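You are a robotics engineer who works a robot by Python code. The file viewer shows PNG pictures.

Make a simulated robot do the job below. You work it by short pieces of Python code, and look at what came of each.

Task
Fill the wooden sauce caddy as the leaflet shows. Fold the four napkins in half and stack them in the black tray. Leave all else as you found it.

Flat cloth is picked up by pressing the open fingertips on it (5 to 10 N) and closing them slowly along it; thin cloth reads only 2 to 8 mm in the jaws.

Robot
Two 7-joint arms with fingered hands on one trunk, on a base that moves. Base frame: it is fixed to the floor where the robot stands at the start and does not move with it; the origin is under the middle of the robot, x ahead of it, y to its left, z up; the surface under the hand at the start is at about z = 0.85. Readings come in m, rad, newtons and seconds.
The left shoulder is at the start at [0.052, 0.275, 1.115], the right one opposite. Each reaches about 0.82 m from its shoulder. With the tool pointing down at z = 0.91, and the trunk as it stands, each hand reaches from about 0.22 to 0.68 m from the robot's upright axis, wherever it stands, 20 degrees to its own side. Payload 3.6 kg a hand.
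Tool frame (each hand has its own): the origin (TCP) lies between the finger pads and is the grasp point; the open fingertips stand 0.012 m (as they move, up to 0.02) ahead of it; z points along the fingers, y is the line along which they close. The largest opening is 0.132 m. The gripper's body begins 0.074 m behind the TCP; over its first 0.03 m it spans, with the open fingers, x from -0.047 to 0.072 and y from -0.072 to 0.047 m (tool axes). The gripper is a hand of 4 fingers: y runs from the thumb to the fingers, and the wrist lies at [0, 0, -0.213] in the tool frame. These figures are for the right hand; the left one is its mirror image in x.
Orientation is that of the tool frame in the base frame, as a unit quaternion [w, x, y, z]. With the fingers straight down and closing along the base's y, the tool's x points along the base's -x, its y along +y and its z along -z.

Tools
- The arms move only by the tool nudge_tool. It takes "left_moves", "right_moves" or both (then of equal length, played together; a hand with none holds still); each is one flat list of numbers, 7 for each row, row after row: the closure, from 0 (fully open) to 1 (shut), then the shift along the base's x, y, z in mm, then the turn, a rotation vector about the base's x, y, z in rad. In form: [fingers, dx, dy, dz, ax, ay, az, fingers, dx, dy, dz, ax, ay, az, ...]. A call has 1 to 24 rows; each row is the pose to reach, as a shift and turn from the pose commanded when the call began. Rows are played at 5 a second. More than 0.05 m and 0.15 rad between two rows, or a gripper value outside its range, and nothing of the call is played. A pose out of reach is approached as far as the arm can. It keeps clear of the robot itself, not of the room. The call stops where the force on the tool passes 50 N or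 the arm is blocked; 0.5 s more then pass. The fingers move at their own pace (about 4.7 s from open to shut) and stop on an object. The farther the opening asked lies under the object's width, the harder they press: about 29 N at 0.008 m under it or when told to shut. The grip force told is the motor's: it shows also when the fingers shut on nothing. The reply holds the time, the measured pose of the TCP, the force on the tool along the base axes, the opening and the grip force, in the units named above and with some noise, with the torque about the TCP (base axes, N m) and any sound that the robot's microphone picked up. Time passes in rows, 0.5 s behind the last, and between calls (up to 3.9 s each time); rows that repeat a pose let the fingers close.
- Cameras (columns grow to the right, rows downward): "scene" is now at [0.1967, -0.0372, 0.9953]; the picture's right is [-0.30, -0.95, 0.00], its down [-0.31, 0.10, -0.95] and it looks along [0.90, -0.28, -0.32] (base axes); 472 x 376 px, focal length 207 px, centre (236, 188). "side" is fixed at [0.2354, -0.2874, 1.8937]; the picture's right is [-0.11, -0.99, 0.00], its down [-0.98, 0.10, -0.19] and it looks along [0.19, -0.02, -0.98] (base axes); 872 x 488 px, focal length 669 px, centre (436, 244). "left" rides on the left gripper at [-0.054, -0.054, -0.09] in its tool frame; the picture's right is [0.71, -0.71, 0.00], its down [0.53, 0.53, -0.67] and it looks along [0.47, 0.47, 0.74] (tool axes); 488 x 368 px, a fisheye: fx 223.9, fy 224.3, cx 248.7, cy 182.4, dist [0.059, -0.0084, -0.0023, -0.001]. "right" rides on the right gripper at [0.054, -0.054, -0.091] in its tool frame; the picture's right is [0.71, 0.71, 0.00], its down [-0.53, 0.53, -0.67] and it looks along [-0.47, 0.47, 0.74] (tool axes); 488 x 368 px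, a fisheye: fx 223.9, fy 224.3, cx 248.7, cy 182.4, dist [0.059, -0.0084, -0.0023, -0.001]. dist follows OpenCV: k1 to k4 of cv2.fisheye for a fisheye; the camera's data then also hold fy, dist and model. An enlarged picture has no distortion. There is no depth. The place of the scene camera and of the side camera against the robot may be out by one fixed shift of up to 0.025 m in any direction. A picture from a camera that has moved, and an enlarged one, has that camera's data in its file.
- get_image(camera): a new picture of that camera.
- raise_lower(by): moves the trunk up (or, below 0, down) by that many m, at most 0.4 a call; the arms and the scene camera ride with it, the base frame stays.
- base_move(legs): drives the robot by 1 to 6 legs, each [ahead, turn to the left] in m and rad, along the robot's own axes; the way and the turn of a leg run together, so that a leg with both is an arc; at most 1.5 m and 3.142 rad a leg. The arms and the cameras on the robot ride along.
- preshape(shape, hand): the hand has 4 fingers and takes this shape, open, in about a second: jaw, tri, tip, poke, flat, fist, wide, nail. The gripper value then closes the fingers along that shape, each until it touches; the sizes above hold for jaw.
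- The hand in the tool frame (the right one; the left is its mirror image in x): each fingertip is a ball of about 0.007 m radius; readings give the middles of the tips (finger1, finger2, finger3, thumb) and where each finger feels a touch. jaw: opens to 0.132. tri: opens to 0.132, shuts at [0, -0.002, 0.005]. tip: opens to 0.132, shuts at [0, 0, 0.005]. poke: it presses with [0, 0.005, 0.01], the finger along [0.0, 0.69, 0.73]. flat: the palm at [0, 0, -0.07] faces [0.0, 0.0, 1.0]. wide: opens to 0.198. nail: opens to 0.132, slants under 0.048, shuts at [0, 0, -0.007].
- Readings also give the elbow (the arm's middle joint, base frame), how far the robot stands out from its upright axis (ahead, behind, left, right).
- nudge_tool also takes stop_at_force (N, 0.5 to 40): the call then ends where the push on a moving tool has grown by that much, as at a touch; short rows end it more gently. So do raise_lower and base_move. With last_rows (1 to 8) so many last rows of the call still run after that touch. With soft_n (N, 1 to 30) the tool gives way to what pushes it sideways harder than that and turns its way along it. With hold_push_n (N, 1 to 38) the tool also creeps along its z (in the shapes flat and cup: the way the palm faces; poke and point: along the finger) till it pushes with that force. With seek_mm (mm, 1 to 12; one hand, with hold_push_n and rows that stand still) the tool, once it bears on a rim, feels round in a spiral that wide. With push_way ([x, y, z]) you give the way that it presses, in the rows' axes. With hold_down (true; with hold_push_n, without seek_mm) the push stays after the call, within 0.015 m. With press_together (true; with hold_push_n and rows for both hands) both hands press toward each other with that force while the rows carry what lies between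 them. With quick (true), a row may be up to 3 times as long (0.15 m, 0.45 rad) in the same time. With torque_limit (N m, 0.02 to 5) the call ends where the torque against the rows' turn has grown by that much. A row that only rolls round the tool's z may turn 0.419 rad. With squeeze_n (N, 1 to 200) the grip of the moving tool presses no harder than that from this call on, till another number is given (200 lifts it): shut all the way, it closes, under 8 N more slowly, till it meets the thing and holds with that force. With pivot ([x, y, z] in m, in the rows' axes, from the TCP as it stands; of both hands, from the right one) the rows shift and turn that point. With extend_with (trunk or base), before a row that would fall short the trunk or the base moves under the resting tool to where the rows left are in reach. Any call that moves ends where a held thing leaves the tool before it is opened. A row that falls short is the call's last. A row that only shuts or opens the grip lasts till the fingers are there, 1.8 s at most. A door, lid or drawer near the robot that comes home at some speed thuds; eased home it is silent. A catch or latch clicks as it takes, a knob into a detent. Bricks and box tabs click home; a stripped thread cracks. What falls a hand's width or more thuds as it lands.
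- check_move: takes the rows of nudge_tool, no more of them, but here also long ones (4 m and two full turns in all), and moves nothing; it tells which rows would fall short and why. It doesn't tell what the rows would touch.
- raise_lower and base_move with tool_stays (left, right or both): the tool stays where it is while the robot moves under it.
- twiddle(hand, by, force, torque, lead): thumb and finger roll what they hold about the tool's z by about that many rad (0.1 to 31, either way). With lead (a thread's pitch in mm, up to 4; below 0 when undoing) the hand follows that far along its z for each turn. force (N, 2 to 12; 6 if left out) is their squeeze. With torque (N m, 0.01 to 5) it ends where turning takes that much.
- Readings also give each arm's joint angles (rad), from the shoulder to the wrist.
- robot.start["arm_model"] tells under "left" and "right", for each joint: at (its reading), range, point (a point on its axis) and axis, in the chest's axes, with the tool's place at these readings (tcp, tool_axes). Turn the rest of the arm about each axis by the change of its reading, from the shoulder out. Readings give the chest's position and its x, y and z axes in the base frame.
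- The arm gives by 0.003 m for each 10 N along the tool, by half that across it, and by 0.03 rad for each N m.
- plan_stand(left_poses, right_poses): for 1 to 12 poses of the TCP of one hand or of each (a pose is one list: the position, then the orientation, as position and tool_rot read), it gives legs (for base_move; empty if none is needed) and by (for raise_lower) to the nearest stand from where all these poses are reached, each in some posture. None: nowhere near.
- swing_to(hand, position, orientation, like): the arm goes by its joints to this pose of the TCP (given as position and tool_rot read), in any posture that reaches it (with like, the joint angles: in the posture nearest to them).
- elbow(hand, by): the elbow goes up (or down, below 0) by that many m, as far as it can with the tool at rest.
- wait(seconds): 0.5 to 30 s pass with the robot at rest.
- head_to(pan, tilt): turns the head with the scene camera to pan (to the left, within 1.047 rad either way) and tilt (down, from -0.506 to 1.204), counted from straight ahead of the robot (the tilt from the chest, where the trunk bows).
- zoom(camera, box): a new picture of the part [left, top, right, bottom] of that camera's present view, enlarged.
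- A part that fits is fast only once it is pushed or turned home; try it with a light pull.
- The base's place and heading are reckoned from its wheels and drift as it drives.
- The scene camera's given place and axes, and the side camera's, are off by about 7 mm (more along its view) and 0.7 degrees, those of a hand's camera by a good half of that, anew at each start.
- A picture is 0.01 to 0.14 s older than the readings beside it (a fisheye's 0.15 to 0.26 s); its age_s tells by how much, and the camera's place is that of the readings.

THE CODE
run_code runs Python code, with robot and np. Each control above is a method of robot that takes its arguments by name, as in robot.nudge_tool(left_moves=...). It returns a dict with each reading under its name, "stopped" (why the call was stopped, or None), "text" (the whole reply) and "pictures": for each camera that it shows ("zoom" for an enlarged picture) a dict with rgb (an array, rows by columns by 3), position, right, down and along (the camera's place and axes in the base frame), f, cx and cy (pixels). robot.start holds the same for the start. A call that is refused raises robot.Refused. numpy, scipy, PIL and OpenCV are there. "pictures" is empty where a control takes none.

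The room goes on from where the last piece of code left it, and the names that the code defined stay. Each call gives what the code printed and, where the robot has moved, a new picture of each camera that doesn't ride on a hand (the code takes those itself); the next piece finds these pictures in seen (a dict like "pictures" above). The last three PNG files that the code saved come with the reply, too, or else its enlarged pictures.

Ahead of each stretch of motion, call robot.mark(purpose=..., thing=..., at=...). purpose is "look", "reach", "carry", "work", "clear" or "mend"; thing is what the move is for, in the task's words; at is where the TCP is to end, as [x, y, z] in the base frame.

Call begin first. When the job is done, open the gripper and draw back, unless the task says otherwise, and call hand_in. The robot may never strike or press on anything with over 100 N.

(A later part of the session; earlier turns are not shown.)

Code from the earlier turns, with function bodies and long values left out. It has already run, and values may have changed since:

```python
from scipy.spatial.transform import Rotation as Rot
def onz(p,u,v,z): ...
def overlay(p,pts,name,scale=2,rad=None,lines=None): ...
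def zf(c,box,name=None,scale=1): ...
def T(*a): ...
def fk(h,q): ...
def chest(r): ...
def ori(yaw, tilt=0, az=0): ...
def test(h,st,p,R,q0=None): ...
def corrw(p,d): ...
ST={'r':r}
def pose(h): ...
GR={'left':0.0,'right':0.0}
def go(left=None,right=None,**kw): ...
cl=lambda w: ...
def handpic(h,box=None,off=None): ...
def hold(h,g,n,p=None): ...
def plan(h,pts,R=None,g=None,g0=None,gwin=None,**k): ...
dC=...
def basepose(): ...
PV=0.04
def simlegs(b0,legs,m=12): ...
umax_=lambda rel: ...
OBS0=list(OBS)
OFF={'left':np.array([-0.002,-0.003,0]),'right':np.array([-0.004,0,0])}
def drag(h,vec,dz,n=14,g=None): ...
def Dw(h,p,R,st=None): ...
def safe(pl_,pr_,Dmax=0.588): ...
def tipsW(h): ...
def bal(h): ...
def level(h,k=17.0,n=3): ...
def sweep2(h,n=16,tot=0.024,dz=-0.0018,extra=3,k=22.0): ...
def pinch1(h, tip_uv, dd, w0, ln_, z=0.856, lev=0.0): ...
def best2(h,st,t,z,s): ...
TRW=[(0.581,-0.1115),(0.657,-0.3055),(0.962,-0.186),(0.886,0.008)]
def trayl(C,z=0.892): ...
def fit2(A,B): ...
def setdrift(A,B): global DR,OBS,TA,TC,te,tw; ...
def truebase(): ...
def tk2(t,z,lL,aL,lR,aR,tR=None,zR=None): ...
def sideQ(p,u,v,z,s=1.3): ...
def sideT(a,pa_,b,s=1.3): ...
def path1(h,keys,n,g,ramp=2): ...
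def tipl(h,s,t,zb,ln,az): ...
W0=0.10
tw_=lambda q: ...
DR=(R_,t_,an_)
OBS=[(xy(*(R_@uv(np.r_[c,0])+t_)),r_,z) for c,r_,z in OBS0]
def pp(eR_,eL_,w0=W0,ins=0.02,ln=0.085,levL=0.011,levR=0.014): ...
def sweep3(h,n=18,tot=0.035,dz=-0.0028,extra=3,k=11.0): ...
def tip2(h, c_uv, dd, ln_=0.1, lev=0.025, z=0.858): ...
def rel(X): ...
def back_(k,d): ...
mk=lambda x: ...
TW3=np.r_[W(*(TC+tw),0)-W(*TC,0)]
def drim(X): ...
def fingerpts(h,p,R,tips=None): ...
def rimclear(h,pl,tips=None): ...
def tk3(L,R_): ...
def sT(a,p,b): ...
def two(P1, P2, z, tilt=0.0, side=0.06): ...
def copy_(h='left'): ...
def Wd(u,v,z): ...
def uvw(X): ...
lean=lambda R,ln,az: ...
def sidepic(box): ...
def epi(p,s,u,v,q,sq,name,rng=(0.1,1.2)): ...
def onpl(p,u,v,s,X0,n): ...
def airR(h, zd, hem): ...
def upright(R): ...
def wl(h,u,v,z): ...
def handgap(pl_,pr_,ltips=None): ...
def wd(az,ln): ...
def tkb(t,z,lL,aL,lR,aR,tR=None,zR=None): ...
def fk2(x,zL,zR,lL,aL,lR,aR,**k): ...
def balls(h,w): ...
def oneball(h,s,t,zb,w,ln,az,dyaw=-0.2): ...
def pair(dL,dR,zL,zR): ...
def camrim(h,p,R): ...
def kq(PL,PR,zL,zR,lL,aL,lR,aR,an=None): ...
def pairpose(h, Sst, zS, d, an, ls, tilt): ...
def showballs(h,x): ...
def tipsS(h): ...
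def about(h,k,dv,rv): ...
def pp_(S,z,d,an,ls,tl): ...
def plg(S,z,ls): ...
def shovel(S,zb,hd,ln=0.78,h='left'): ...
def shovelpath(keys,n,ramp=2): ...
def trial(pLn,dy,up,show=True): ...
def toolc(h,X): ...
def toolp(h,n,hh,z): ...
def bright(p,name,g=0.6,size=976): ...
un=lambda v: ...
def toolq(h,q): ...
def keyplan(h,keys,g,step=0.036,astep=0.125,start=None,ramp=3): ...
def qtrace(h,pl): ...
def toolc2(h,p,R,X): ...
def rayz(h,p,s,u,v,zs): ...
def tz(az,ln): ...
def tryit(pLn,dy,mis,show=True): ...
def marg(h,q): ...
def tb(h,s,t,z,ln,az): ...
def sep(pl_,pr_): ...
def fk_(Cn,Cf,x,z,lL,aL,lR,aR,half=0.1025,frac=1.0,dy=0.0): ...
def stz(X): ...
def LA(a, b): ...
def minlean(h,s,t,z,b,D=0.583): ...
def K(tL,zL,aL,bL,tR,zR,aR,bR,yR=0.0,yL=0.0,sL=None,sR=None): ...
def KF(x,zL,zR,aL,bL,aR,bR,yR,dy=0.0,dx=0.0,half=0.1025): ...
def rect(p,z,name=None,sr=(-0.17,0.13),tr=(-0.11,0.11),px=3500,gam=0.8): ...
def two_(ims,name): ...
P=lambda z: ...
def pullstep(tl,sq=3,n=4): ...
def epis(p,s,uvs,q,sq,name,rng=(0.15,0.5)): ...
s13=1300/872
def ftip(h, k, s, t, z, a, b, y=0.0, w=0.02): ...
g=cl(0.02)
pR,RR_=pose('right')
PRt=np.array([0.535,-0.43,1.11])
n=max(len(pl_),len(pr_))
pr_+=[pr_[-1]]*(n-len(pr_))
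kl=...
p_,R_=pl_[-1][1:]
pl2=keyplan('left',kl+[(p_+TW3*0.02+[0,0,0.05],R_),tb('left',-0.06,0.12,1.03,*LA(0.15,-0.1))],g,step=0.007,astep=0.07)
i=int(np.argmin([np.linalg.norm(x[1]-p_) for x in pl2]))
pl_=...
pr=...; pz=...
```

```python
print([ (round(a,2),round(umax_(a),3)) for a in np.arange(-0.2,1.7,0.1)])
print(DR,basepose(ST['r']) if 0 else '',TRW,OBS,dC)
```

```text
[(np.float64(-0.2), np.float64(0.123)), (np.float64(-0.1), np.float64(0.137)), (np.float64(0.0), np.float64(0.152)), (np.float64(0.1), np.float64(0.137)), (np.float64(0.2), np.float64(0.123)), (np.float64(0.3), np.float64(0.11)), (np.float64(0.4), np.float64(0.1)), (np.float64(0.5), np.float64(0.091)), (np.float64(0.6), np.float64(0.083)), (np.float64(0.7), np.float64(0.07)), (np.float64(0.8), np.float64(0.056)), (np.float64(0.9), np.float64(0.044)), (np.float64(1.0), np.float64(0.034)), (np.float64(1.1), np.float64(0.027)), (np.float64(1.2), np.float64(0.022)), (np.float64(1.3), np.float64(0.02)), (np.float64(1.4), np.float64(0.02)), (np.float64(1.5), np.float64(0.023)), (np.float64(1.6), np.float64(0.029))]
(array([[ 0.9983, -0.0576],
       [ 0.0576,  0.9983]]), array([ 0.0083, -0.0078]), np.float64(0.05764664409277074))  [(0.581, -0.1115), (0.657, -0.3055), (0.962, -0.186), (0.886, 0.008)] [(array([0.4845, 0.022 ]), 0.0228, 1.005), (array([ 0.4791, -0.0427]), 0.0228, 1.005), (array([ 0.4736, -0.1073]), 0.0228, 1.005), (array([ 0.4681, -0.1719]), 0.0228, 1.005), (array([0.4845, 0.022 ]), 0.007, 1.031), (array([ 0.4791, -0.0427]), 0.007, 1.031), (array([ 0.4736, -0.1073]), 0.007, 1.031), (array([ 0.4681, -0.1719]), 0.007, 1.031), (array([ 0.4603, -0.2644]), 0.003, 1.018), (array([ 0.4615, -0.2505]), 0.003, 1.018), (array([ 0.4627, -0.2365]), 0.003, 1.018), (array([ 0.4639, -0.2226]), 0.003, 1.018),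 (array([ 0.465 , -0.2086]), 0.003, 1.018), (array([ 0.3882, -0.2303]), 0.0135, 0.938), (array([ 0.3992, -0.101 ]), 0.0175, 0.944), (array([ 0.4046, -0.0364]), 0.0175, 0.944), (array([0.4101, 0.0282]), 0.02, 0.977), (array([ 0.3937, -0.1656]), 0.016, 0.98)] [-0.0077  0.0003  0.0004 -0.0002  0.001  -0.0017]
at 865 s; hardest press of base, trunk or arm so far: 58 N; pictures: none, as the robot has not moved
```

```python
b0=truebase(); print(b0,PV,ST['r']['stands out'],OBS0[:3],len(OBS0))
for legs in([[-0.285,0],[0,1.40],[0.55,0]],[[-0.25,0],[0,1.45],[0.55,0]],[[-0.25,0],[0,1.45],[0.62,0]],[[-0.3,0],[0,1.40],[0.62,0]]):
    S_=simlegs(b0,legs); e=S_[-1]; sh=e[:2]+Rot.from_rotvec([0,0,e[2]]).apply([0.045,-0.275,0])[:2]
    print(legs,e.round(3),'margin',(umax_(S_[:,2])-S_[:,0])[12:].min().round(3),'shoulder',sh.round(3),np.linalg.norm(sh-[0.68,0.59]).round(3))
```

```text
[ 0.1217 -0.2226 -0.1317] 0.04 [0.57, 0.26, 0.51, 0.47] [(array([0.4784, 0.0034]), 0.0228, 1.005), (array([ 0.4692, -0.0609]), 0.0228, 1.005), (array([ 0.46  , -0.1251]), 0.0228, 1.005)] 18
[[-0.285, 0], [0, 1.4], [0.55, 0]] [0.031 0.296 1.268] margin -0.01 shoulder [0.307 0.257] 0.5
[[-0.25, 0], [0, 1.45], [0.55, 0]] [0.041 0.299 1.318] margin -0.021 shoulder [0.318 0.274] 0.48
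[[-0.25, 0], [0, 1.45], [0.62, 0]] [0.058 0.367 1.318] margin -0.039 shoulder [0.336 0.341] 0.424
[[-0.3, 0], [0, 1.4], [0.62, 0]] [0.037 0.365 1.268] margin -0.016 shoulder [0.313 0.326] 0.452
at 865 s; hardest press of base, trunk or arm so far: 58 N; pictures: none, as the robot has not moved
```

```python
print(W0); print(ST['r']['right_elbow'],ST['r']['left_elbow'])
def toBase(X,r=None):
    x,y,h=(r or ST['r'])['robot x, y, heading']; return Rot.from_rotvec([0,0,-h]).apply(np.array(X)-[x,y,0])
def fromBase(X,r=None):
    x,y,h=(r or ST['r'])['robot x, y, heading']; return Rot.from_rotvec([0,0,h]).apply(np.array(X))+[x,y,0]
def armpts(h,p,R):
    st=chest(ST['r']); q,e,er=test(h,st,p,R,np.array(ST['r'][h+'_joint angles'])); pts=st[1].apply(fk(h,q)[2])+st[0]
    out=[(pts[1]*t+pts[3]*(1-t),0.065) for t in np.linspace(0,1,6)]+[(pts[3]*t+pts[5]*(1-t),0.06) for t in np.linspace(0,1,6)]
    out+=[(p+R.apply([0,0,-t]),0.06) for t in(0.04,0.09,0.14)]+[(p,0.03)]
    return [(toBase(x),r_) for x,r_ in out],q
def driveclear(legs,P,b0=None):
    S_=simlegs(truebase() if b0 is None else b0,legs); m=9
    for u,v,h in S_:
        R=Rot.from_rotvec([0,0,h])
        for x,r_ in P:
            X=R.apply(x)+[u,v,0]; m=min(m,min(np.hypot(max(0,np.linalg.norm(X[:2]-c)-rr),max(0,X[2]-z)) for c,rr,z in OBS0)-r_)
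    return round(m,3),S_[-1].round(3),(umax_(S_[:,2])-S_[:,0])[12:].min().round(3)
hb=ST['r']['robot x, y, heading'][2]
PLt=fromBase([0.44,0.22,1.12]); RLt=ori(hb-0.2,0.15,hb)
PRt2=fromBase([0.45,-0.22,1.12]); RRt=pose('right')[1]
A_,ql=armpts('left',PLt,RLt); B_,qr=armpts('right',*pose('right')); print(ql.round(2),qr.round(2),toBase(pose('right')[0]),toBase(pose('left')[0]))
legs=[[-0.285,0],[0,1.50],[0.56,0]]
print(driveclear(legs,A_),driveclear(legs,B_))
```

```text
0.1
[0.346, -0.7028, 1.159] [0.4791, 0.1231, 1.324]
[ 2.16  1.17 -1.83  1.92 -1.14  1.29 -0.72] [ 1.3   0.72 -0.65  1.87 -1.67  1.72  1.6 ] [ 0.456  -0.0938  1.11  ] [0.5218 0.2398 1.0326]
(np.float64(0.059), array([-0.017,  0.319,  1.368]), np.float64(0.037)) (np.float64(0.082), array([-0.017,  0.319,  1.368]), np.float64(0.037))
at 865 s; hardest press of base, trunk or arm so far: 58 N; pictures: none, as the robot has not moved
```

```python
PLt=fromBase([0.44,0.22,1.13]); RLt=ori(hb-0.2,0.15,hb)
pL,RL_=pose('left')
pl_=keyplan('left',[(pL+[-0.02,0.0,0.06],RL_),(PLt,RLt)],g,step=0.03)
if safe(pl_,None):
    robot.mark(purpose='clear',thing='green napkin',at=list(map(float,PLt)))
    go(pl_,None)
    b0=truebase(); bt0=basepose()
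    robot.mark(purpose='reach',thing='purple napkin',at=list(map(float,Wd(0.68,0.59,0.86))))
    r=robot.base_move(legs=[[-0.285,0],[0,1.50]]); ST['r']=r; print(r['stopped'],r['robot x, y, heading'],truebase(),simlegs(b0,[[-0.285,0],[0,1.5]])[-1])
    ps=corrw(zf('scene',[0,0,472,376]),dC); bright(ps,'a.png',0.8)
    pr=handpic('right'); bright(pr,'b.png',0.7)
    pl=handpic('left'); bright(pl,'c.png',0.7)
```

```text
left Dmax 0.444 q2min 1.05 clear [0.147 0.113 0.209 0.207] g 0.85 0.85
every row is in reach
left t 867.4 pos [0.5863, -0.1201, 1.1303] zdir [ 0.152 -0.034 -0.988] yaw -0.416 F [-0.2, 0.4, 0.2] w 0.0203 grip 0.0 q [2.175, 1.176, -1.81, 1.916, -1.133, 1.314, -0.73]
left joints allow a turn about the tool's z of: [2.269, -4.014]
hardest press of base, trunk or arm so far: 58 N
stops so far: 2
None [-0.1111, -0.1876, 1.286] [-0.1028 -0.188   1.3703] [-0.1292 -0.2296  1.3683]
Traceback (most recent call last):
  File "code473", line 10, in <module>
    ps=corrw(zf('scene',[0,0,472,376]),dC); bright(ps,'a.png',0.8)
             ~~^^^^^^^^^^^^^^^^^^^^^^^
  File "code12", line 5, in zf
    p=fix(zm(c,box),c)
  File "code12", line 3, in fix
    return corr(p,C[c],sh if c in('side','scene') else None)
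  File "code11", line 8, in corr
    if extra is not None: q['position']=q['position']+extra
                                        ~~~~~~~~~~~~~^~~~~~
ValueError: operands could not be broadcast together with shapes (3,) (2,)
at 874 s; hardest press of base, trunk or arm so far: 58 N; pictures: scene, side, 1701_zoom.png
```

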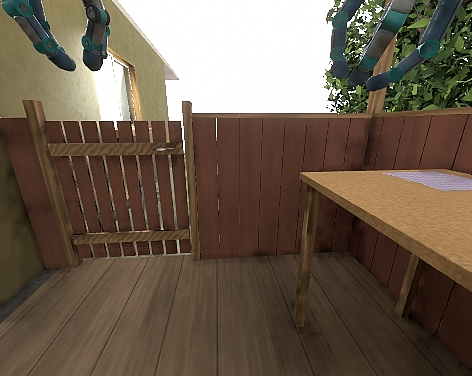

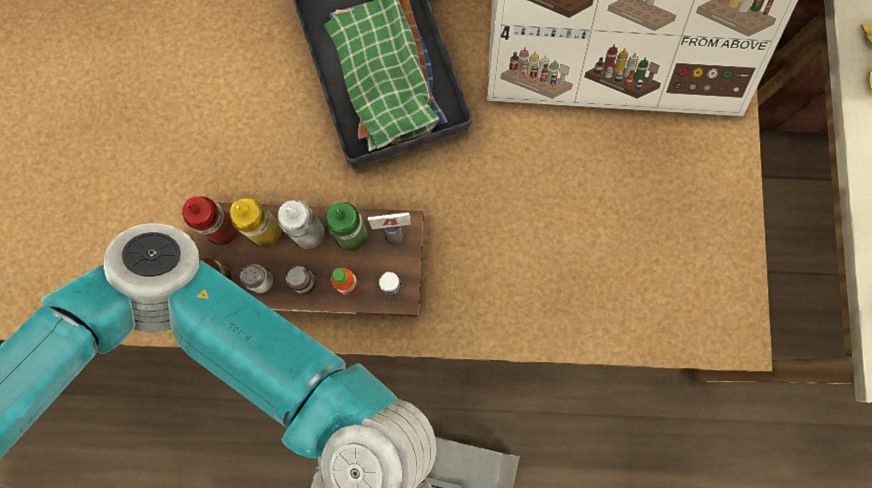

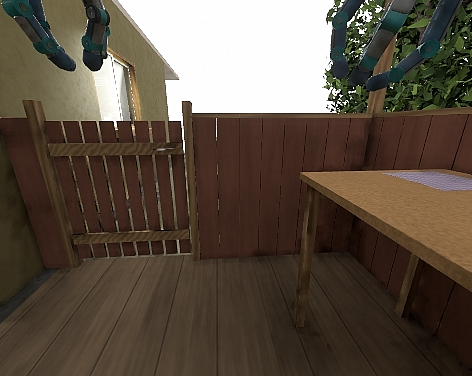

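```python
sh=np.zeros(3)
p0_=sidepic([310,0,470,160])
d_=np.array(pz['position'])-np.array(p0_['position'])
sh=Rot.from_rotvec([0,0,-DR[2]]).apply(d_); print(sh)
p0_=sidepic([310,0,470,160]); print(np.array(pz['position'])-np.array(p0_['position']),np.array(pz['along'])-np.array(p0_['along']))
```

```text
[-0.0054 -0.0093 -0.0205]
[0. 0. 0.] [0. 0. 0.]
at 874 s; hardest press of base, trunk or arm so far: 58 N; pictures: 1703_zoom.png, 1704_zoom.png
```

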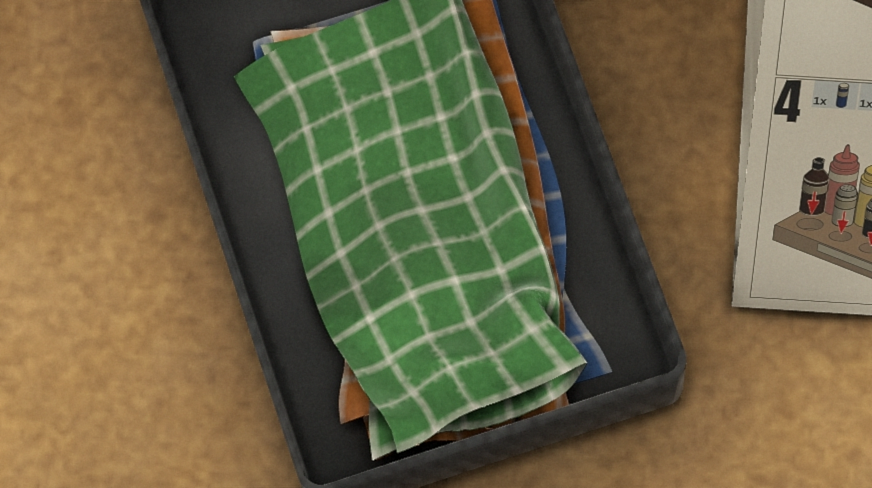

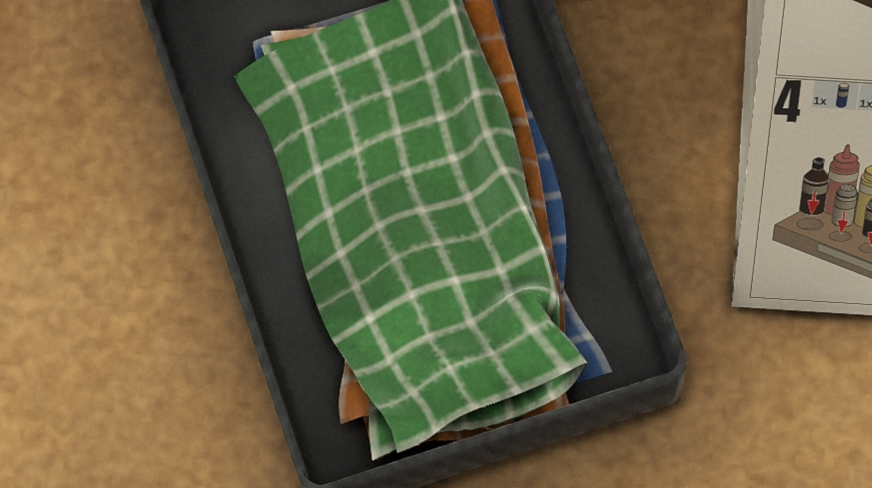

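```python
ps=corrw(zf('scene',[280,120,472,300]),dC)
edge=[np.array([Wd(0.297,v,0.85) for v in np.linspace(-0.1,0.87,30)]),np.array([Wd(u,0.87,0.85) for u in np.linspace(0.297,1.0,30)])]
PUR=[(0.651,0.560),(0.905,0.571),(0.894,0.827),(0.640,0.816)]
overlay(ps,[Wd(*c,0.852) for c in PUR],'a.png',976/472,lines=edge)
pr=handpic('right'); overlay(pr,[Wd(*c,0.852) for c in PUR],'b.png',2,lines=[np.array([Wd(0.297,v,0.85) for v in np.linspace(-0.3,0.87,60)])])
pz=sidepic([0,0,872,488]); st0=chest(ST['r']); pts=st0[1].apply(fk('right',np.array(ST['r']['right_joint angles']))[2])+st0[0]
overlay(pz,list(pts),'c.png',1.3)
```

```text
at 874 s; hardest press of base, trunk or arm so far: 58 N; pictures: a.png, b.png, c.png
```

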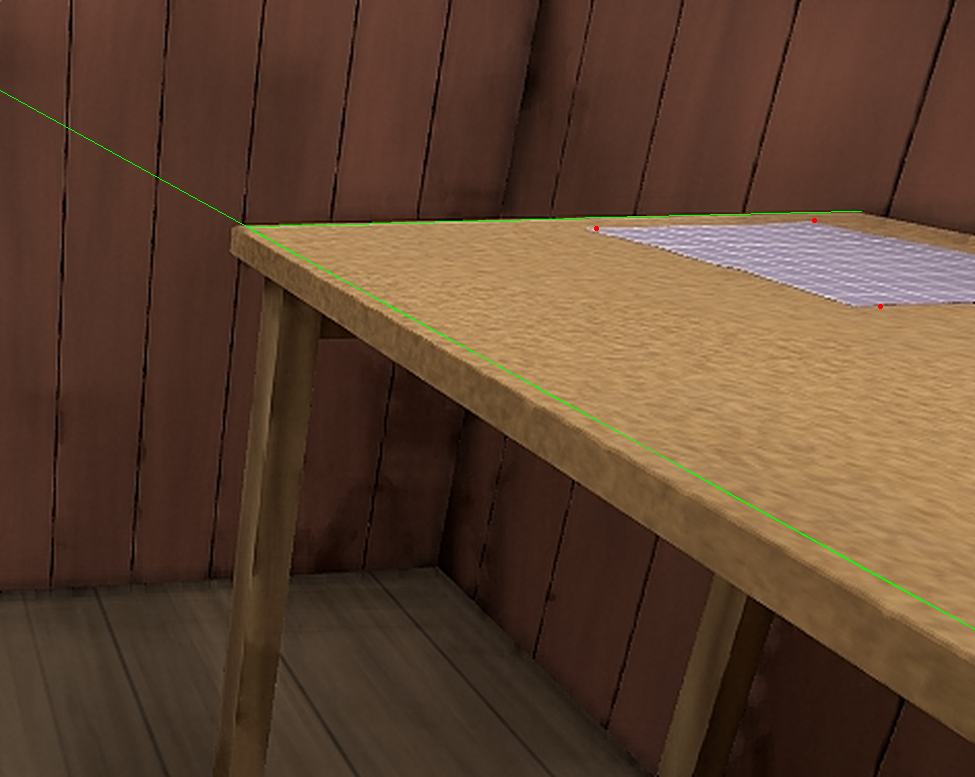

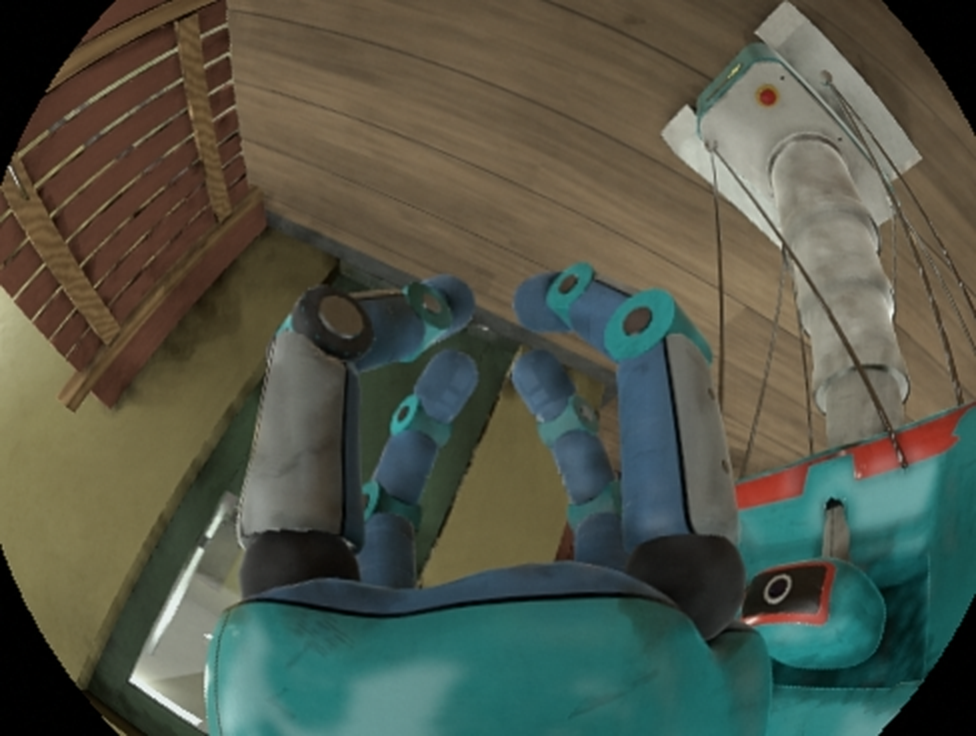

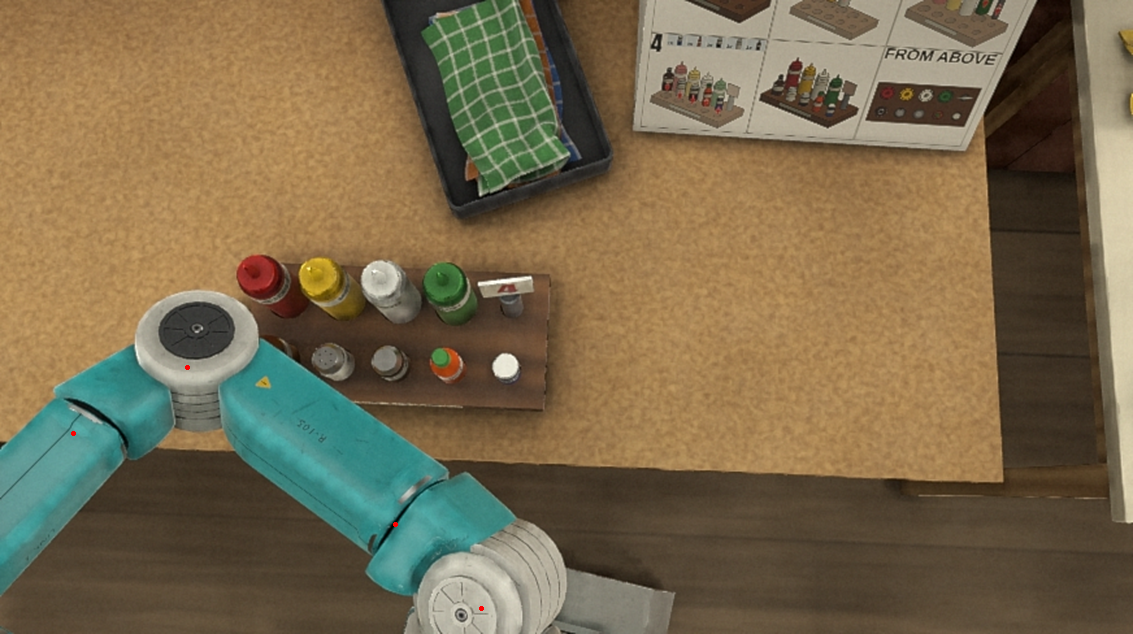

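```python
b1=truebase()+[0.018,0,0]
B_,_=armpts('right',*pose('right'))
print(driveclear([[0.25,0.06],[0.25,0.06]],B_,b1))
robot.mark(purpose='reach',thing='purple napkin',at=list(map(float,Wd(0.68,0.59,0.86))))
r=robot.base_move(legs=[[0.50,0.12]]); ST['r']=r; print(r['stopped'],r['robot x, y, heading'],truebase(),r['hardest press of base, trunk or arm so far'])
r=robot.head_to(pan=-0.95,tilt=0.3); ST['r']=r
ps=corrw(zf('scene',[0,0,472,376]),dC)
overlay(ps,[Wd(*c,0.852) for c in PUR],'a.png',976/472,lines=[np.array([Wd(0.297,v,0.85) for v in np.linspace(0.4,0.87,30)]),edge[1]])
```

```text
(np.float64(0.11), array([-0.01 ,  0.306,  1.49 ]), np.float64(0.033))
None [0.0038, 0.3009, 1.406] [-0.0294  0.3085  1.4903] 58 N
at 879 s; hardest press of base, trunk or arm so far: 58 N; pictures: scene, side, a.png
```

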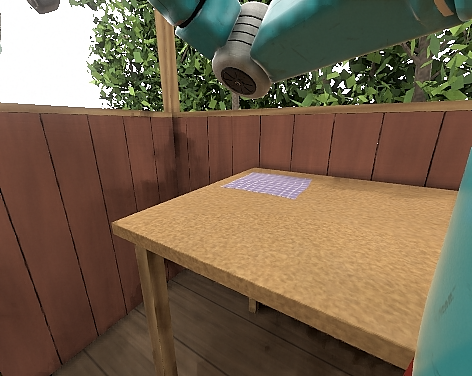

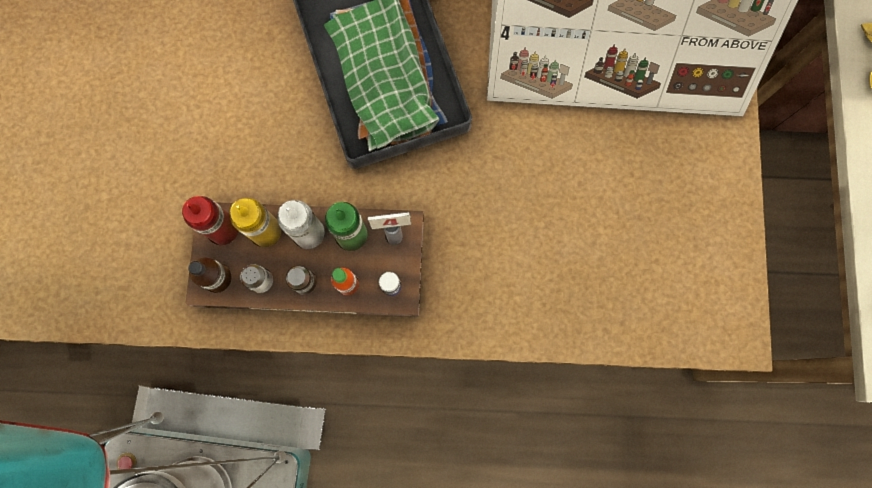

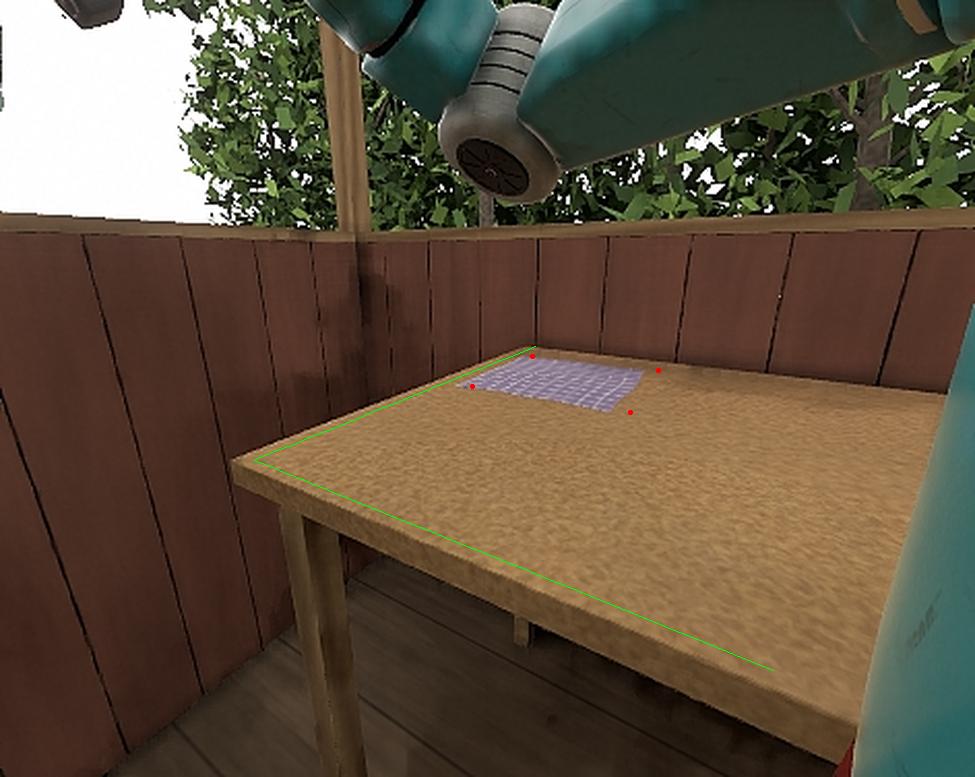

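```python
ps=corrw(zf('scene',[210,160,330,210]),dC); bright(ps,'a.png',0.7,1400)
robot.mark(purpose='reach',thing='purple napkin',at=list(map(float,Wd(0.68,0.61,0.86))))
r=robot.preshape(shape='tip',hand='right'); ST['r']=r; print(r['right_fingertips'],r['right_gripper_width'],r['right_shape']); GR['right']=0.0
```

```text
[[0.0931, -0.0005, -0.0072], [0.0, 0.0713, 0.0061], [-0.0929, -0.0001, -0.0061], [0.0002, -0.0718, 0.0057]] 0.1307 tip
at 880 s; hardest press of base, trunk or arm so far: 58 N; pictures: scene, side, a.png
```

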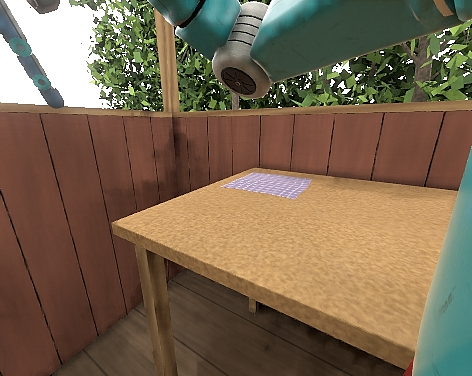

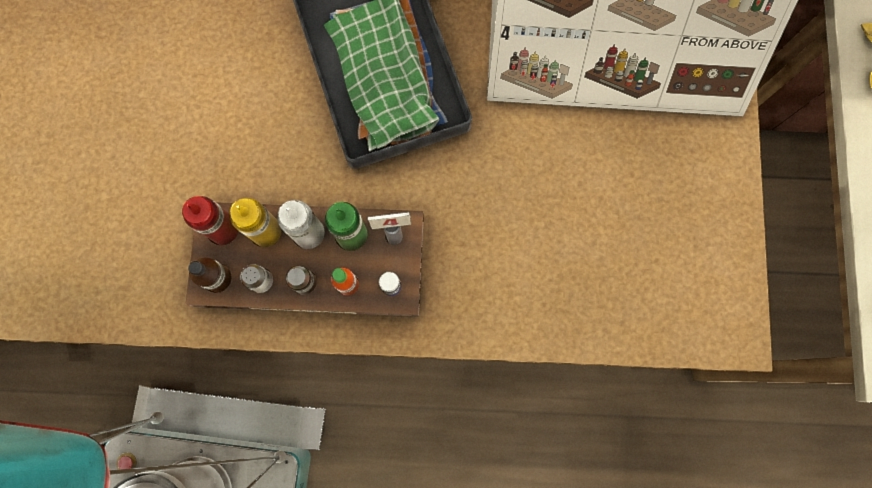

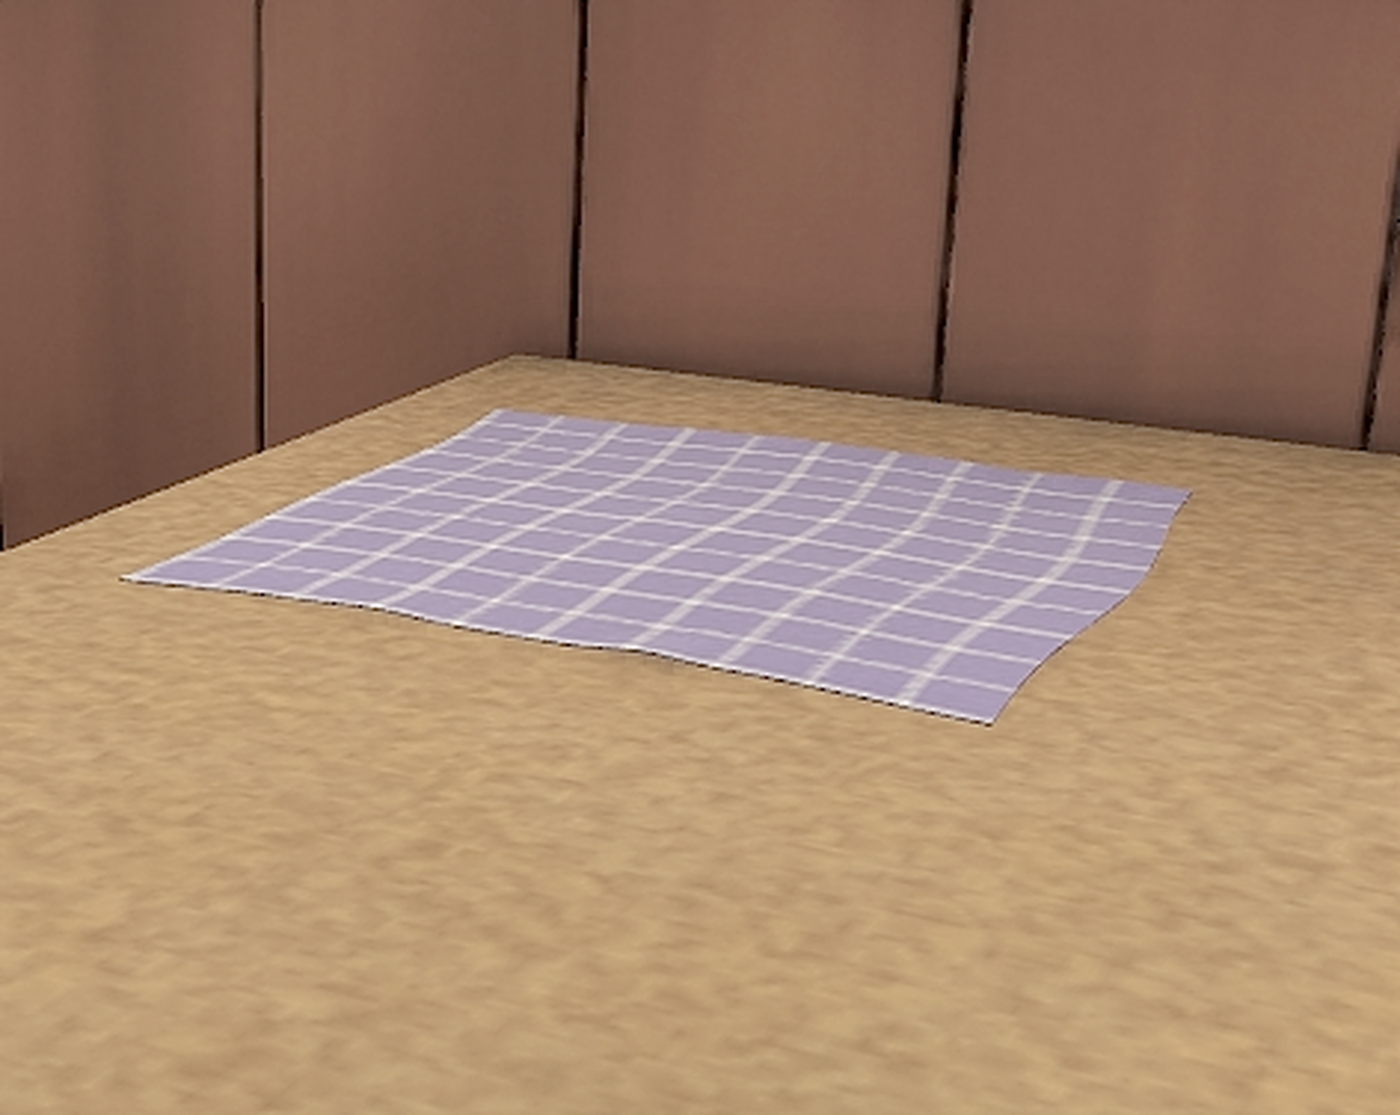

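```python
s14=1400/472
PC=[onz(ps,u/s14,v/s14,0.852) for u,v in((991,722),(1192,490),(495,409),(121,578))]
print([uvw(x) for x in PC],[round(np.linalg.norm(PC[i]-PC[(i+1)%4]),3) for i in range(4)])
dg=un(un(PC[1]-PC[0])+un(PC[3]-PC[0])); azd=np.arctan2(dg[1],dg[0]); print(azd)
WP=0.06
cen=PC[0]+dg*(0.018+WP/2+0.007)
RP=ori(azd+np.pi/2); print(RP.apply([0,1,0]),dg)
PH=np.r_[cen[:2],0.90]-OFF['right']
pR,RR_=pose('right')
pr_=keyplan('right',[(np.r_[(0.45*pR+0.55*PH)[:2]+[0.03,0.04],1.05],Rot.from_rotvec(0.6*(RP*RR_.inv()).as_rotvec())*RR_),(PH,RP)],cl(WP),step=0.04)
print(len(pr_)); print(qtrace('right',pr_).round(2)[::3]); print(Dw('right',PH-[0,0,0.04],RP))
if safe(None,pr_):
    robot.mark(purpose='reach',thing='purple napkin',at=list(map(float,PH-[0,0,0.04])))
    r=go(None,pr_); print(r['right_fingertips'])
    pr=handpic('right'); bright(pr,'b.png',0.7)
    ps=corrw(zf('scene',[210,140,350,230]),dC); bright(ps,'a.png',0.7,1400)
```

```text
[array([0.638, 0.585]), array([0.895, 0.592]), array([0.884, 0.847]), array([0.627, 0.84 ])] [np.float64(0.258), np.float64(0.256), np.float64(0.257), np.float64(0.255)]
0.7351340392951129
[-0.7417 -0.6707  0.    ] [0.7417 0.6707 0.    ]
19
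[[ 1.29  0.74 -0.64  1.87 -1.66  1.73  1.58  0.    0.  ]
 [ 1.19  0.94 -0.56  1.87 -1.58  1.78  1.45  0.    0.  ]
 [ 1.02  1.17 -0.48  1.81 -1.53  1.8   1.25  0.    0.  ]
 [ 0.84  1.35 -0.43  1.69 -1.53  1.77  1.01  0.    0.  ]
 [ 0.64  1.47 -0.41  1.52 -1.55  1.68  0.77  0.    0.  ]
 [ 0.44  1.51 -0.41  1.34 -1.57  1.53  0.56  0.    0.  ]
 [ 0.37  1.48 -0.43  1.19 -1.6   1.45  0.43  0.    0.  ]]
0.5368885149001014
right Dmax 0.529 q2min 0.74 clear [0.519 0.512 0.581 0.262] g 0.55 0.55
every row is in reach
right t 884.4 pos [0.7366, 0.5587, 0.8994] zdir [-0.004 -0.    -1.   ] yaw 2.306 F [0.3, -0.4, 0.0] w 0.0598 grip 0.1 q [0.435, 1.529, -0.579, 1.194, -1.513, 1.393, 0.431]
right joints allow a turn about the tool's z of: [2.443, -3.316]
hardest press of base, trunk or arm so far: 58 N
stops so far: 2
[[0.0915, 0.0003, -0.0053], [0.0002, 0.0371, 0.0055], [-0.0956, 0.0005, -0.0089], [-0.0002, -0.037, 0.0052]]
at 884 s; hardest press of base, trunk or arm so far: 58 N; pictures: scene, side, b.png, a.png
```

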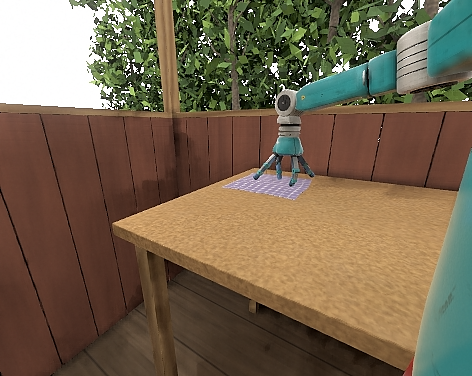

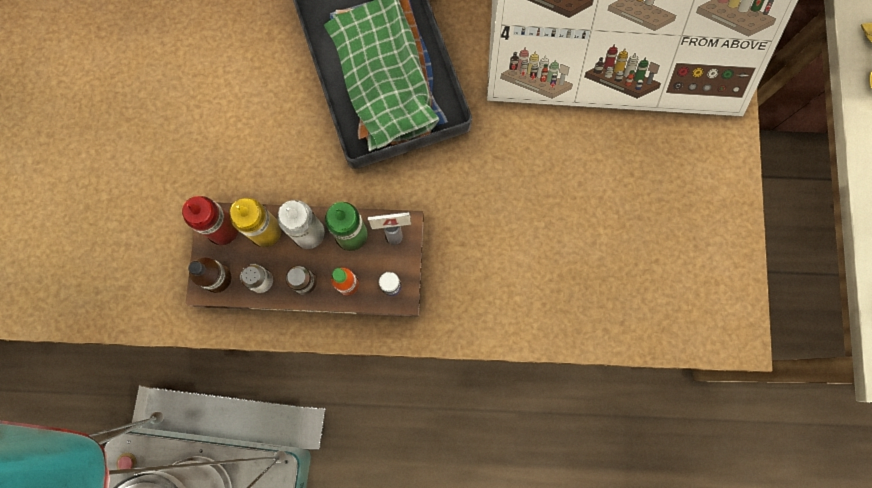

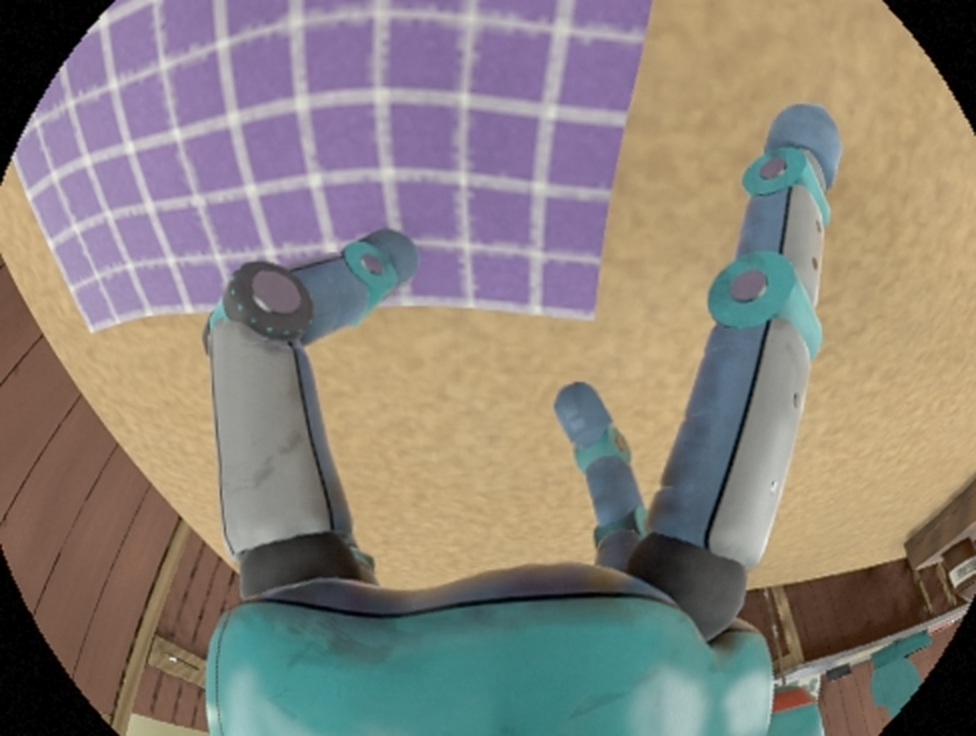

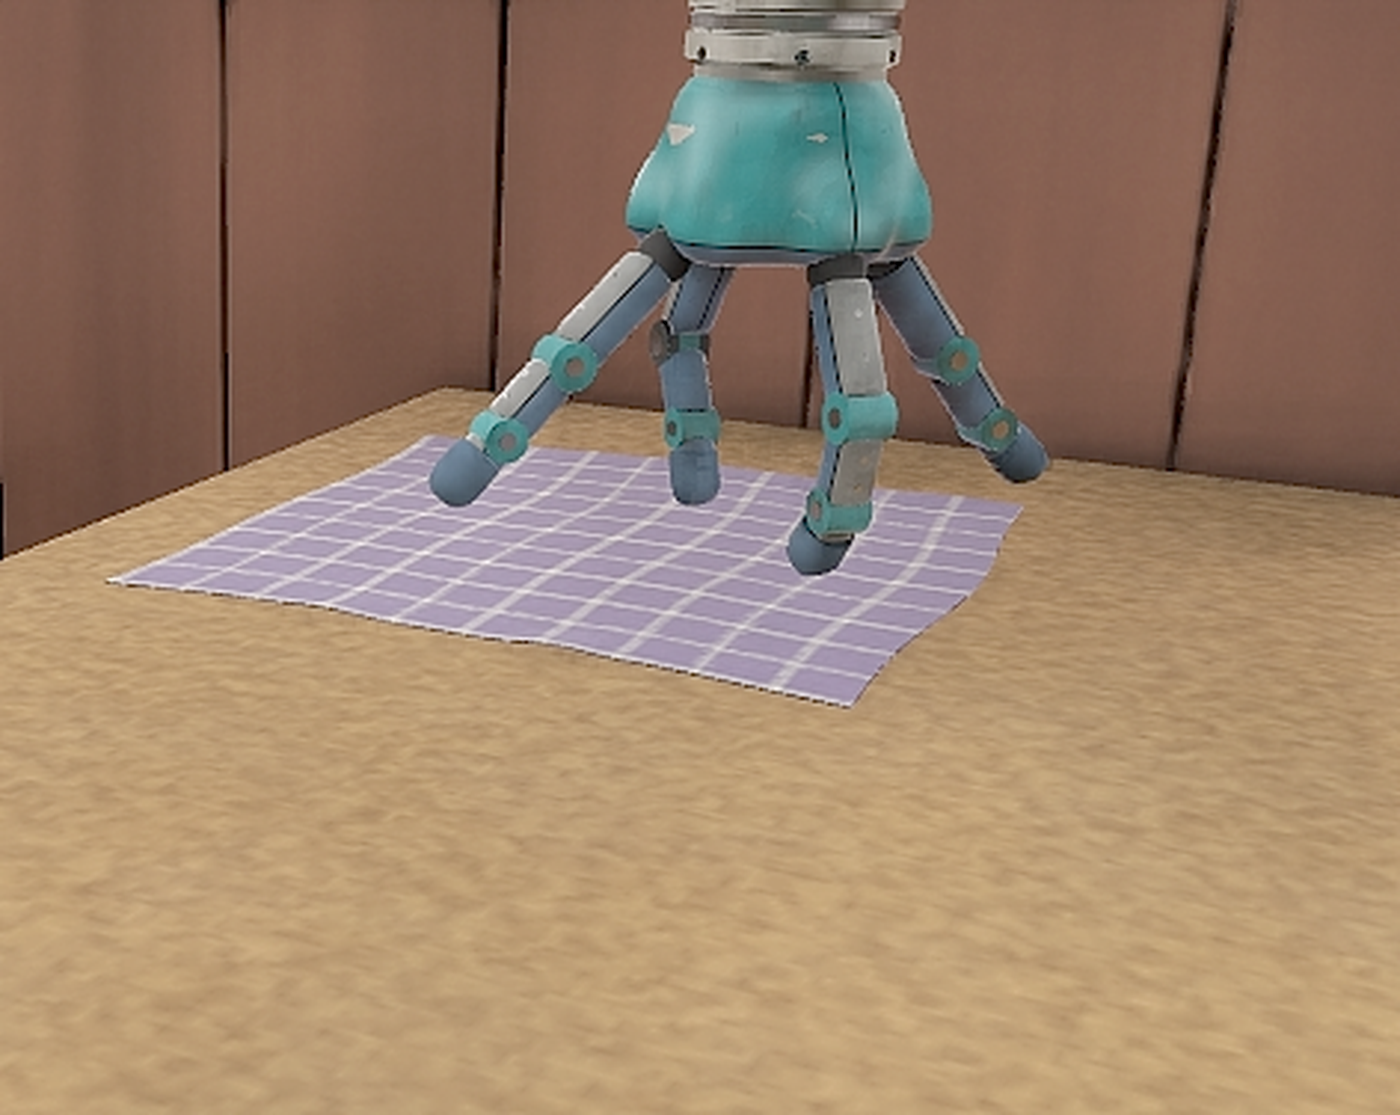

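```python
c0=onz(pr,594/2,319/2,0.852); c1=onz(pr,630/2,100/2,0.852); c3=onz(pr,405/2,306/2,0.852)
print(c0,PC[0],un(c1-c0),un(c3-c0))
dg=un(un(c1-c0)+un(c3-c0)); azd=np.arctan2(dg[1],dg[0]); print(azd)
cen=c0+dg*(0.020+WP/2+0.007); RP=ori(azd+np.pi/2)
PH=np.r_[cen[:2],0.872]-OFF['right']; print(PH,pose('right')[0])
pr_=plan('right',[PH],RP,cl(WP),n=3)+[(cl(WP),PH-[0,0,0.003*k],RP) for k in range(1,7)]
robot.mark(purpose='reach',thing='purple napkin',at=list(map(float,PH-[0,0,0.01])))
r=go(None,pr_,stop_at_force=3); print(r['stopped'],r['right_fingertips'],r['right_wrist_torque'])
pr=handpic('right'); bright(pr,'b.png',0.7)
ps=corrw(zf('scene',[240,150,340,220]),dC); bright(ps,'a.png',0.7,1000)
```

```text
[0.7101 0.5244 0.852 ] [0.692  0.5205 0.852 ] [ 0.9972 -0.0747  0.    ] [0.138  0.9904 0.    ]
0.678808374334641
[0.7584 0.5602 0.872 ] [0.7366 0.5587 0.8994]
right t 887.5 pos [0.7588, 0.5599, 0.8609] zdir [ 0.005  0.002 -1.   ] yaw 2.253 F [-0.2, 0.0, 1.5] w 0.0602 grip 0.0 q [0.475, 1.422, -0.618, 1.019, -1.569, 1.354, 0.38]
STOPPED stopped in row 9 (right hand): the force on the tool changed by as much as was asked; the commanded pose now lies on the row's line, as far along as the tool got
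right joints allow a turn about the tool's z of: [2.618, -3.316]
hardest press of base, trunk or arm so far: 58 N
stops so far: 2
stopped in row 9 (right hand): the force on the tool changed by as much as was asked; the commanded pose now lies on the row's line, as far along as the tool got
stopped in row 9 (right hand): the force on the tool changed by as much as was asked; the commanded pose now lies on the row's line, as far along as the tool got [[0.0915, 0.0003, -0.0053], [0.0002, 0.0371, 0.0055], [-0.0956, 0.0005, -0.0089], [-0.0002, -0.037, 0.0052]] [0.07, 0.08, -0.03]
at 887 s; hardest press of base, trunk or arm so far: 58 N; pictures: scene, side, b.png, a.png
```

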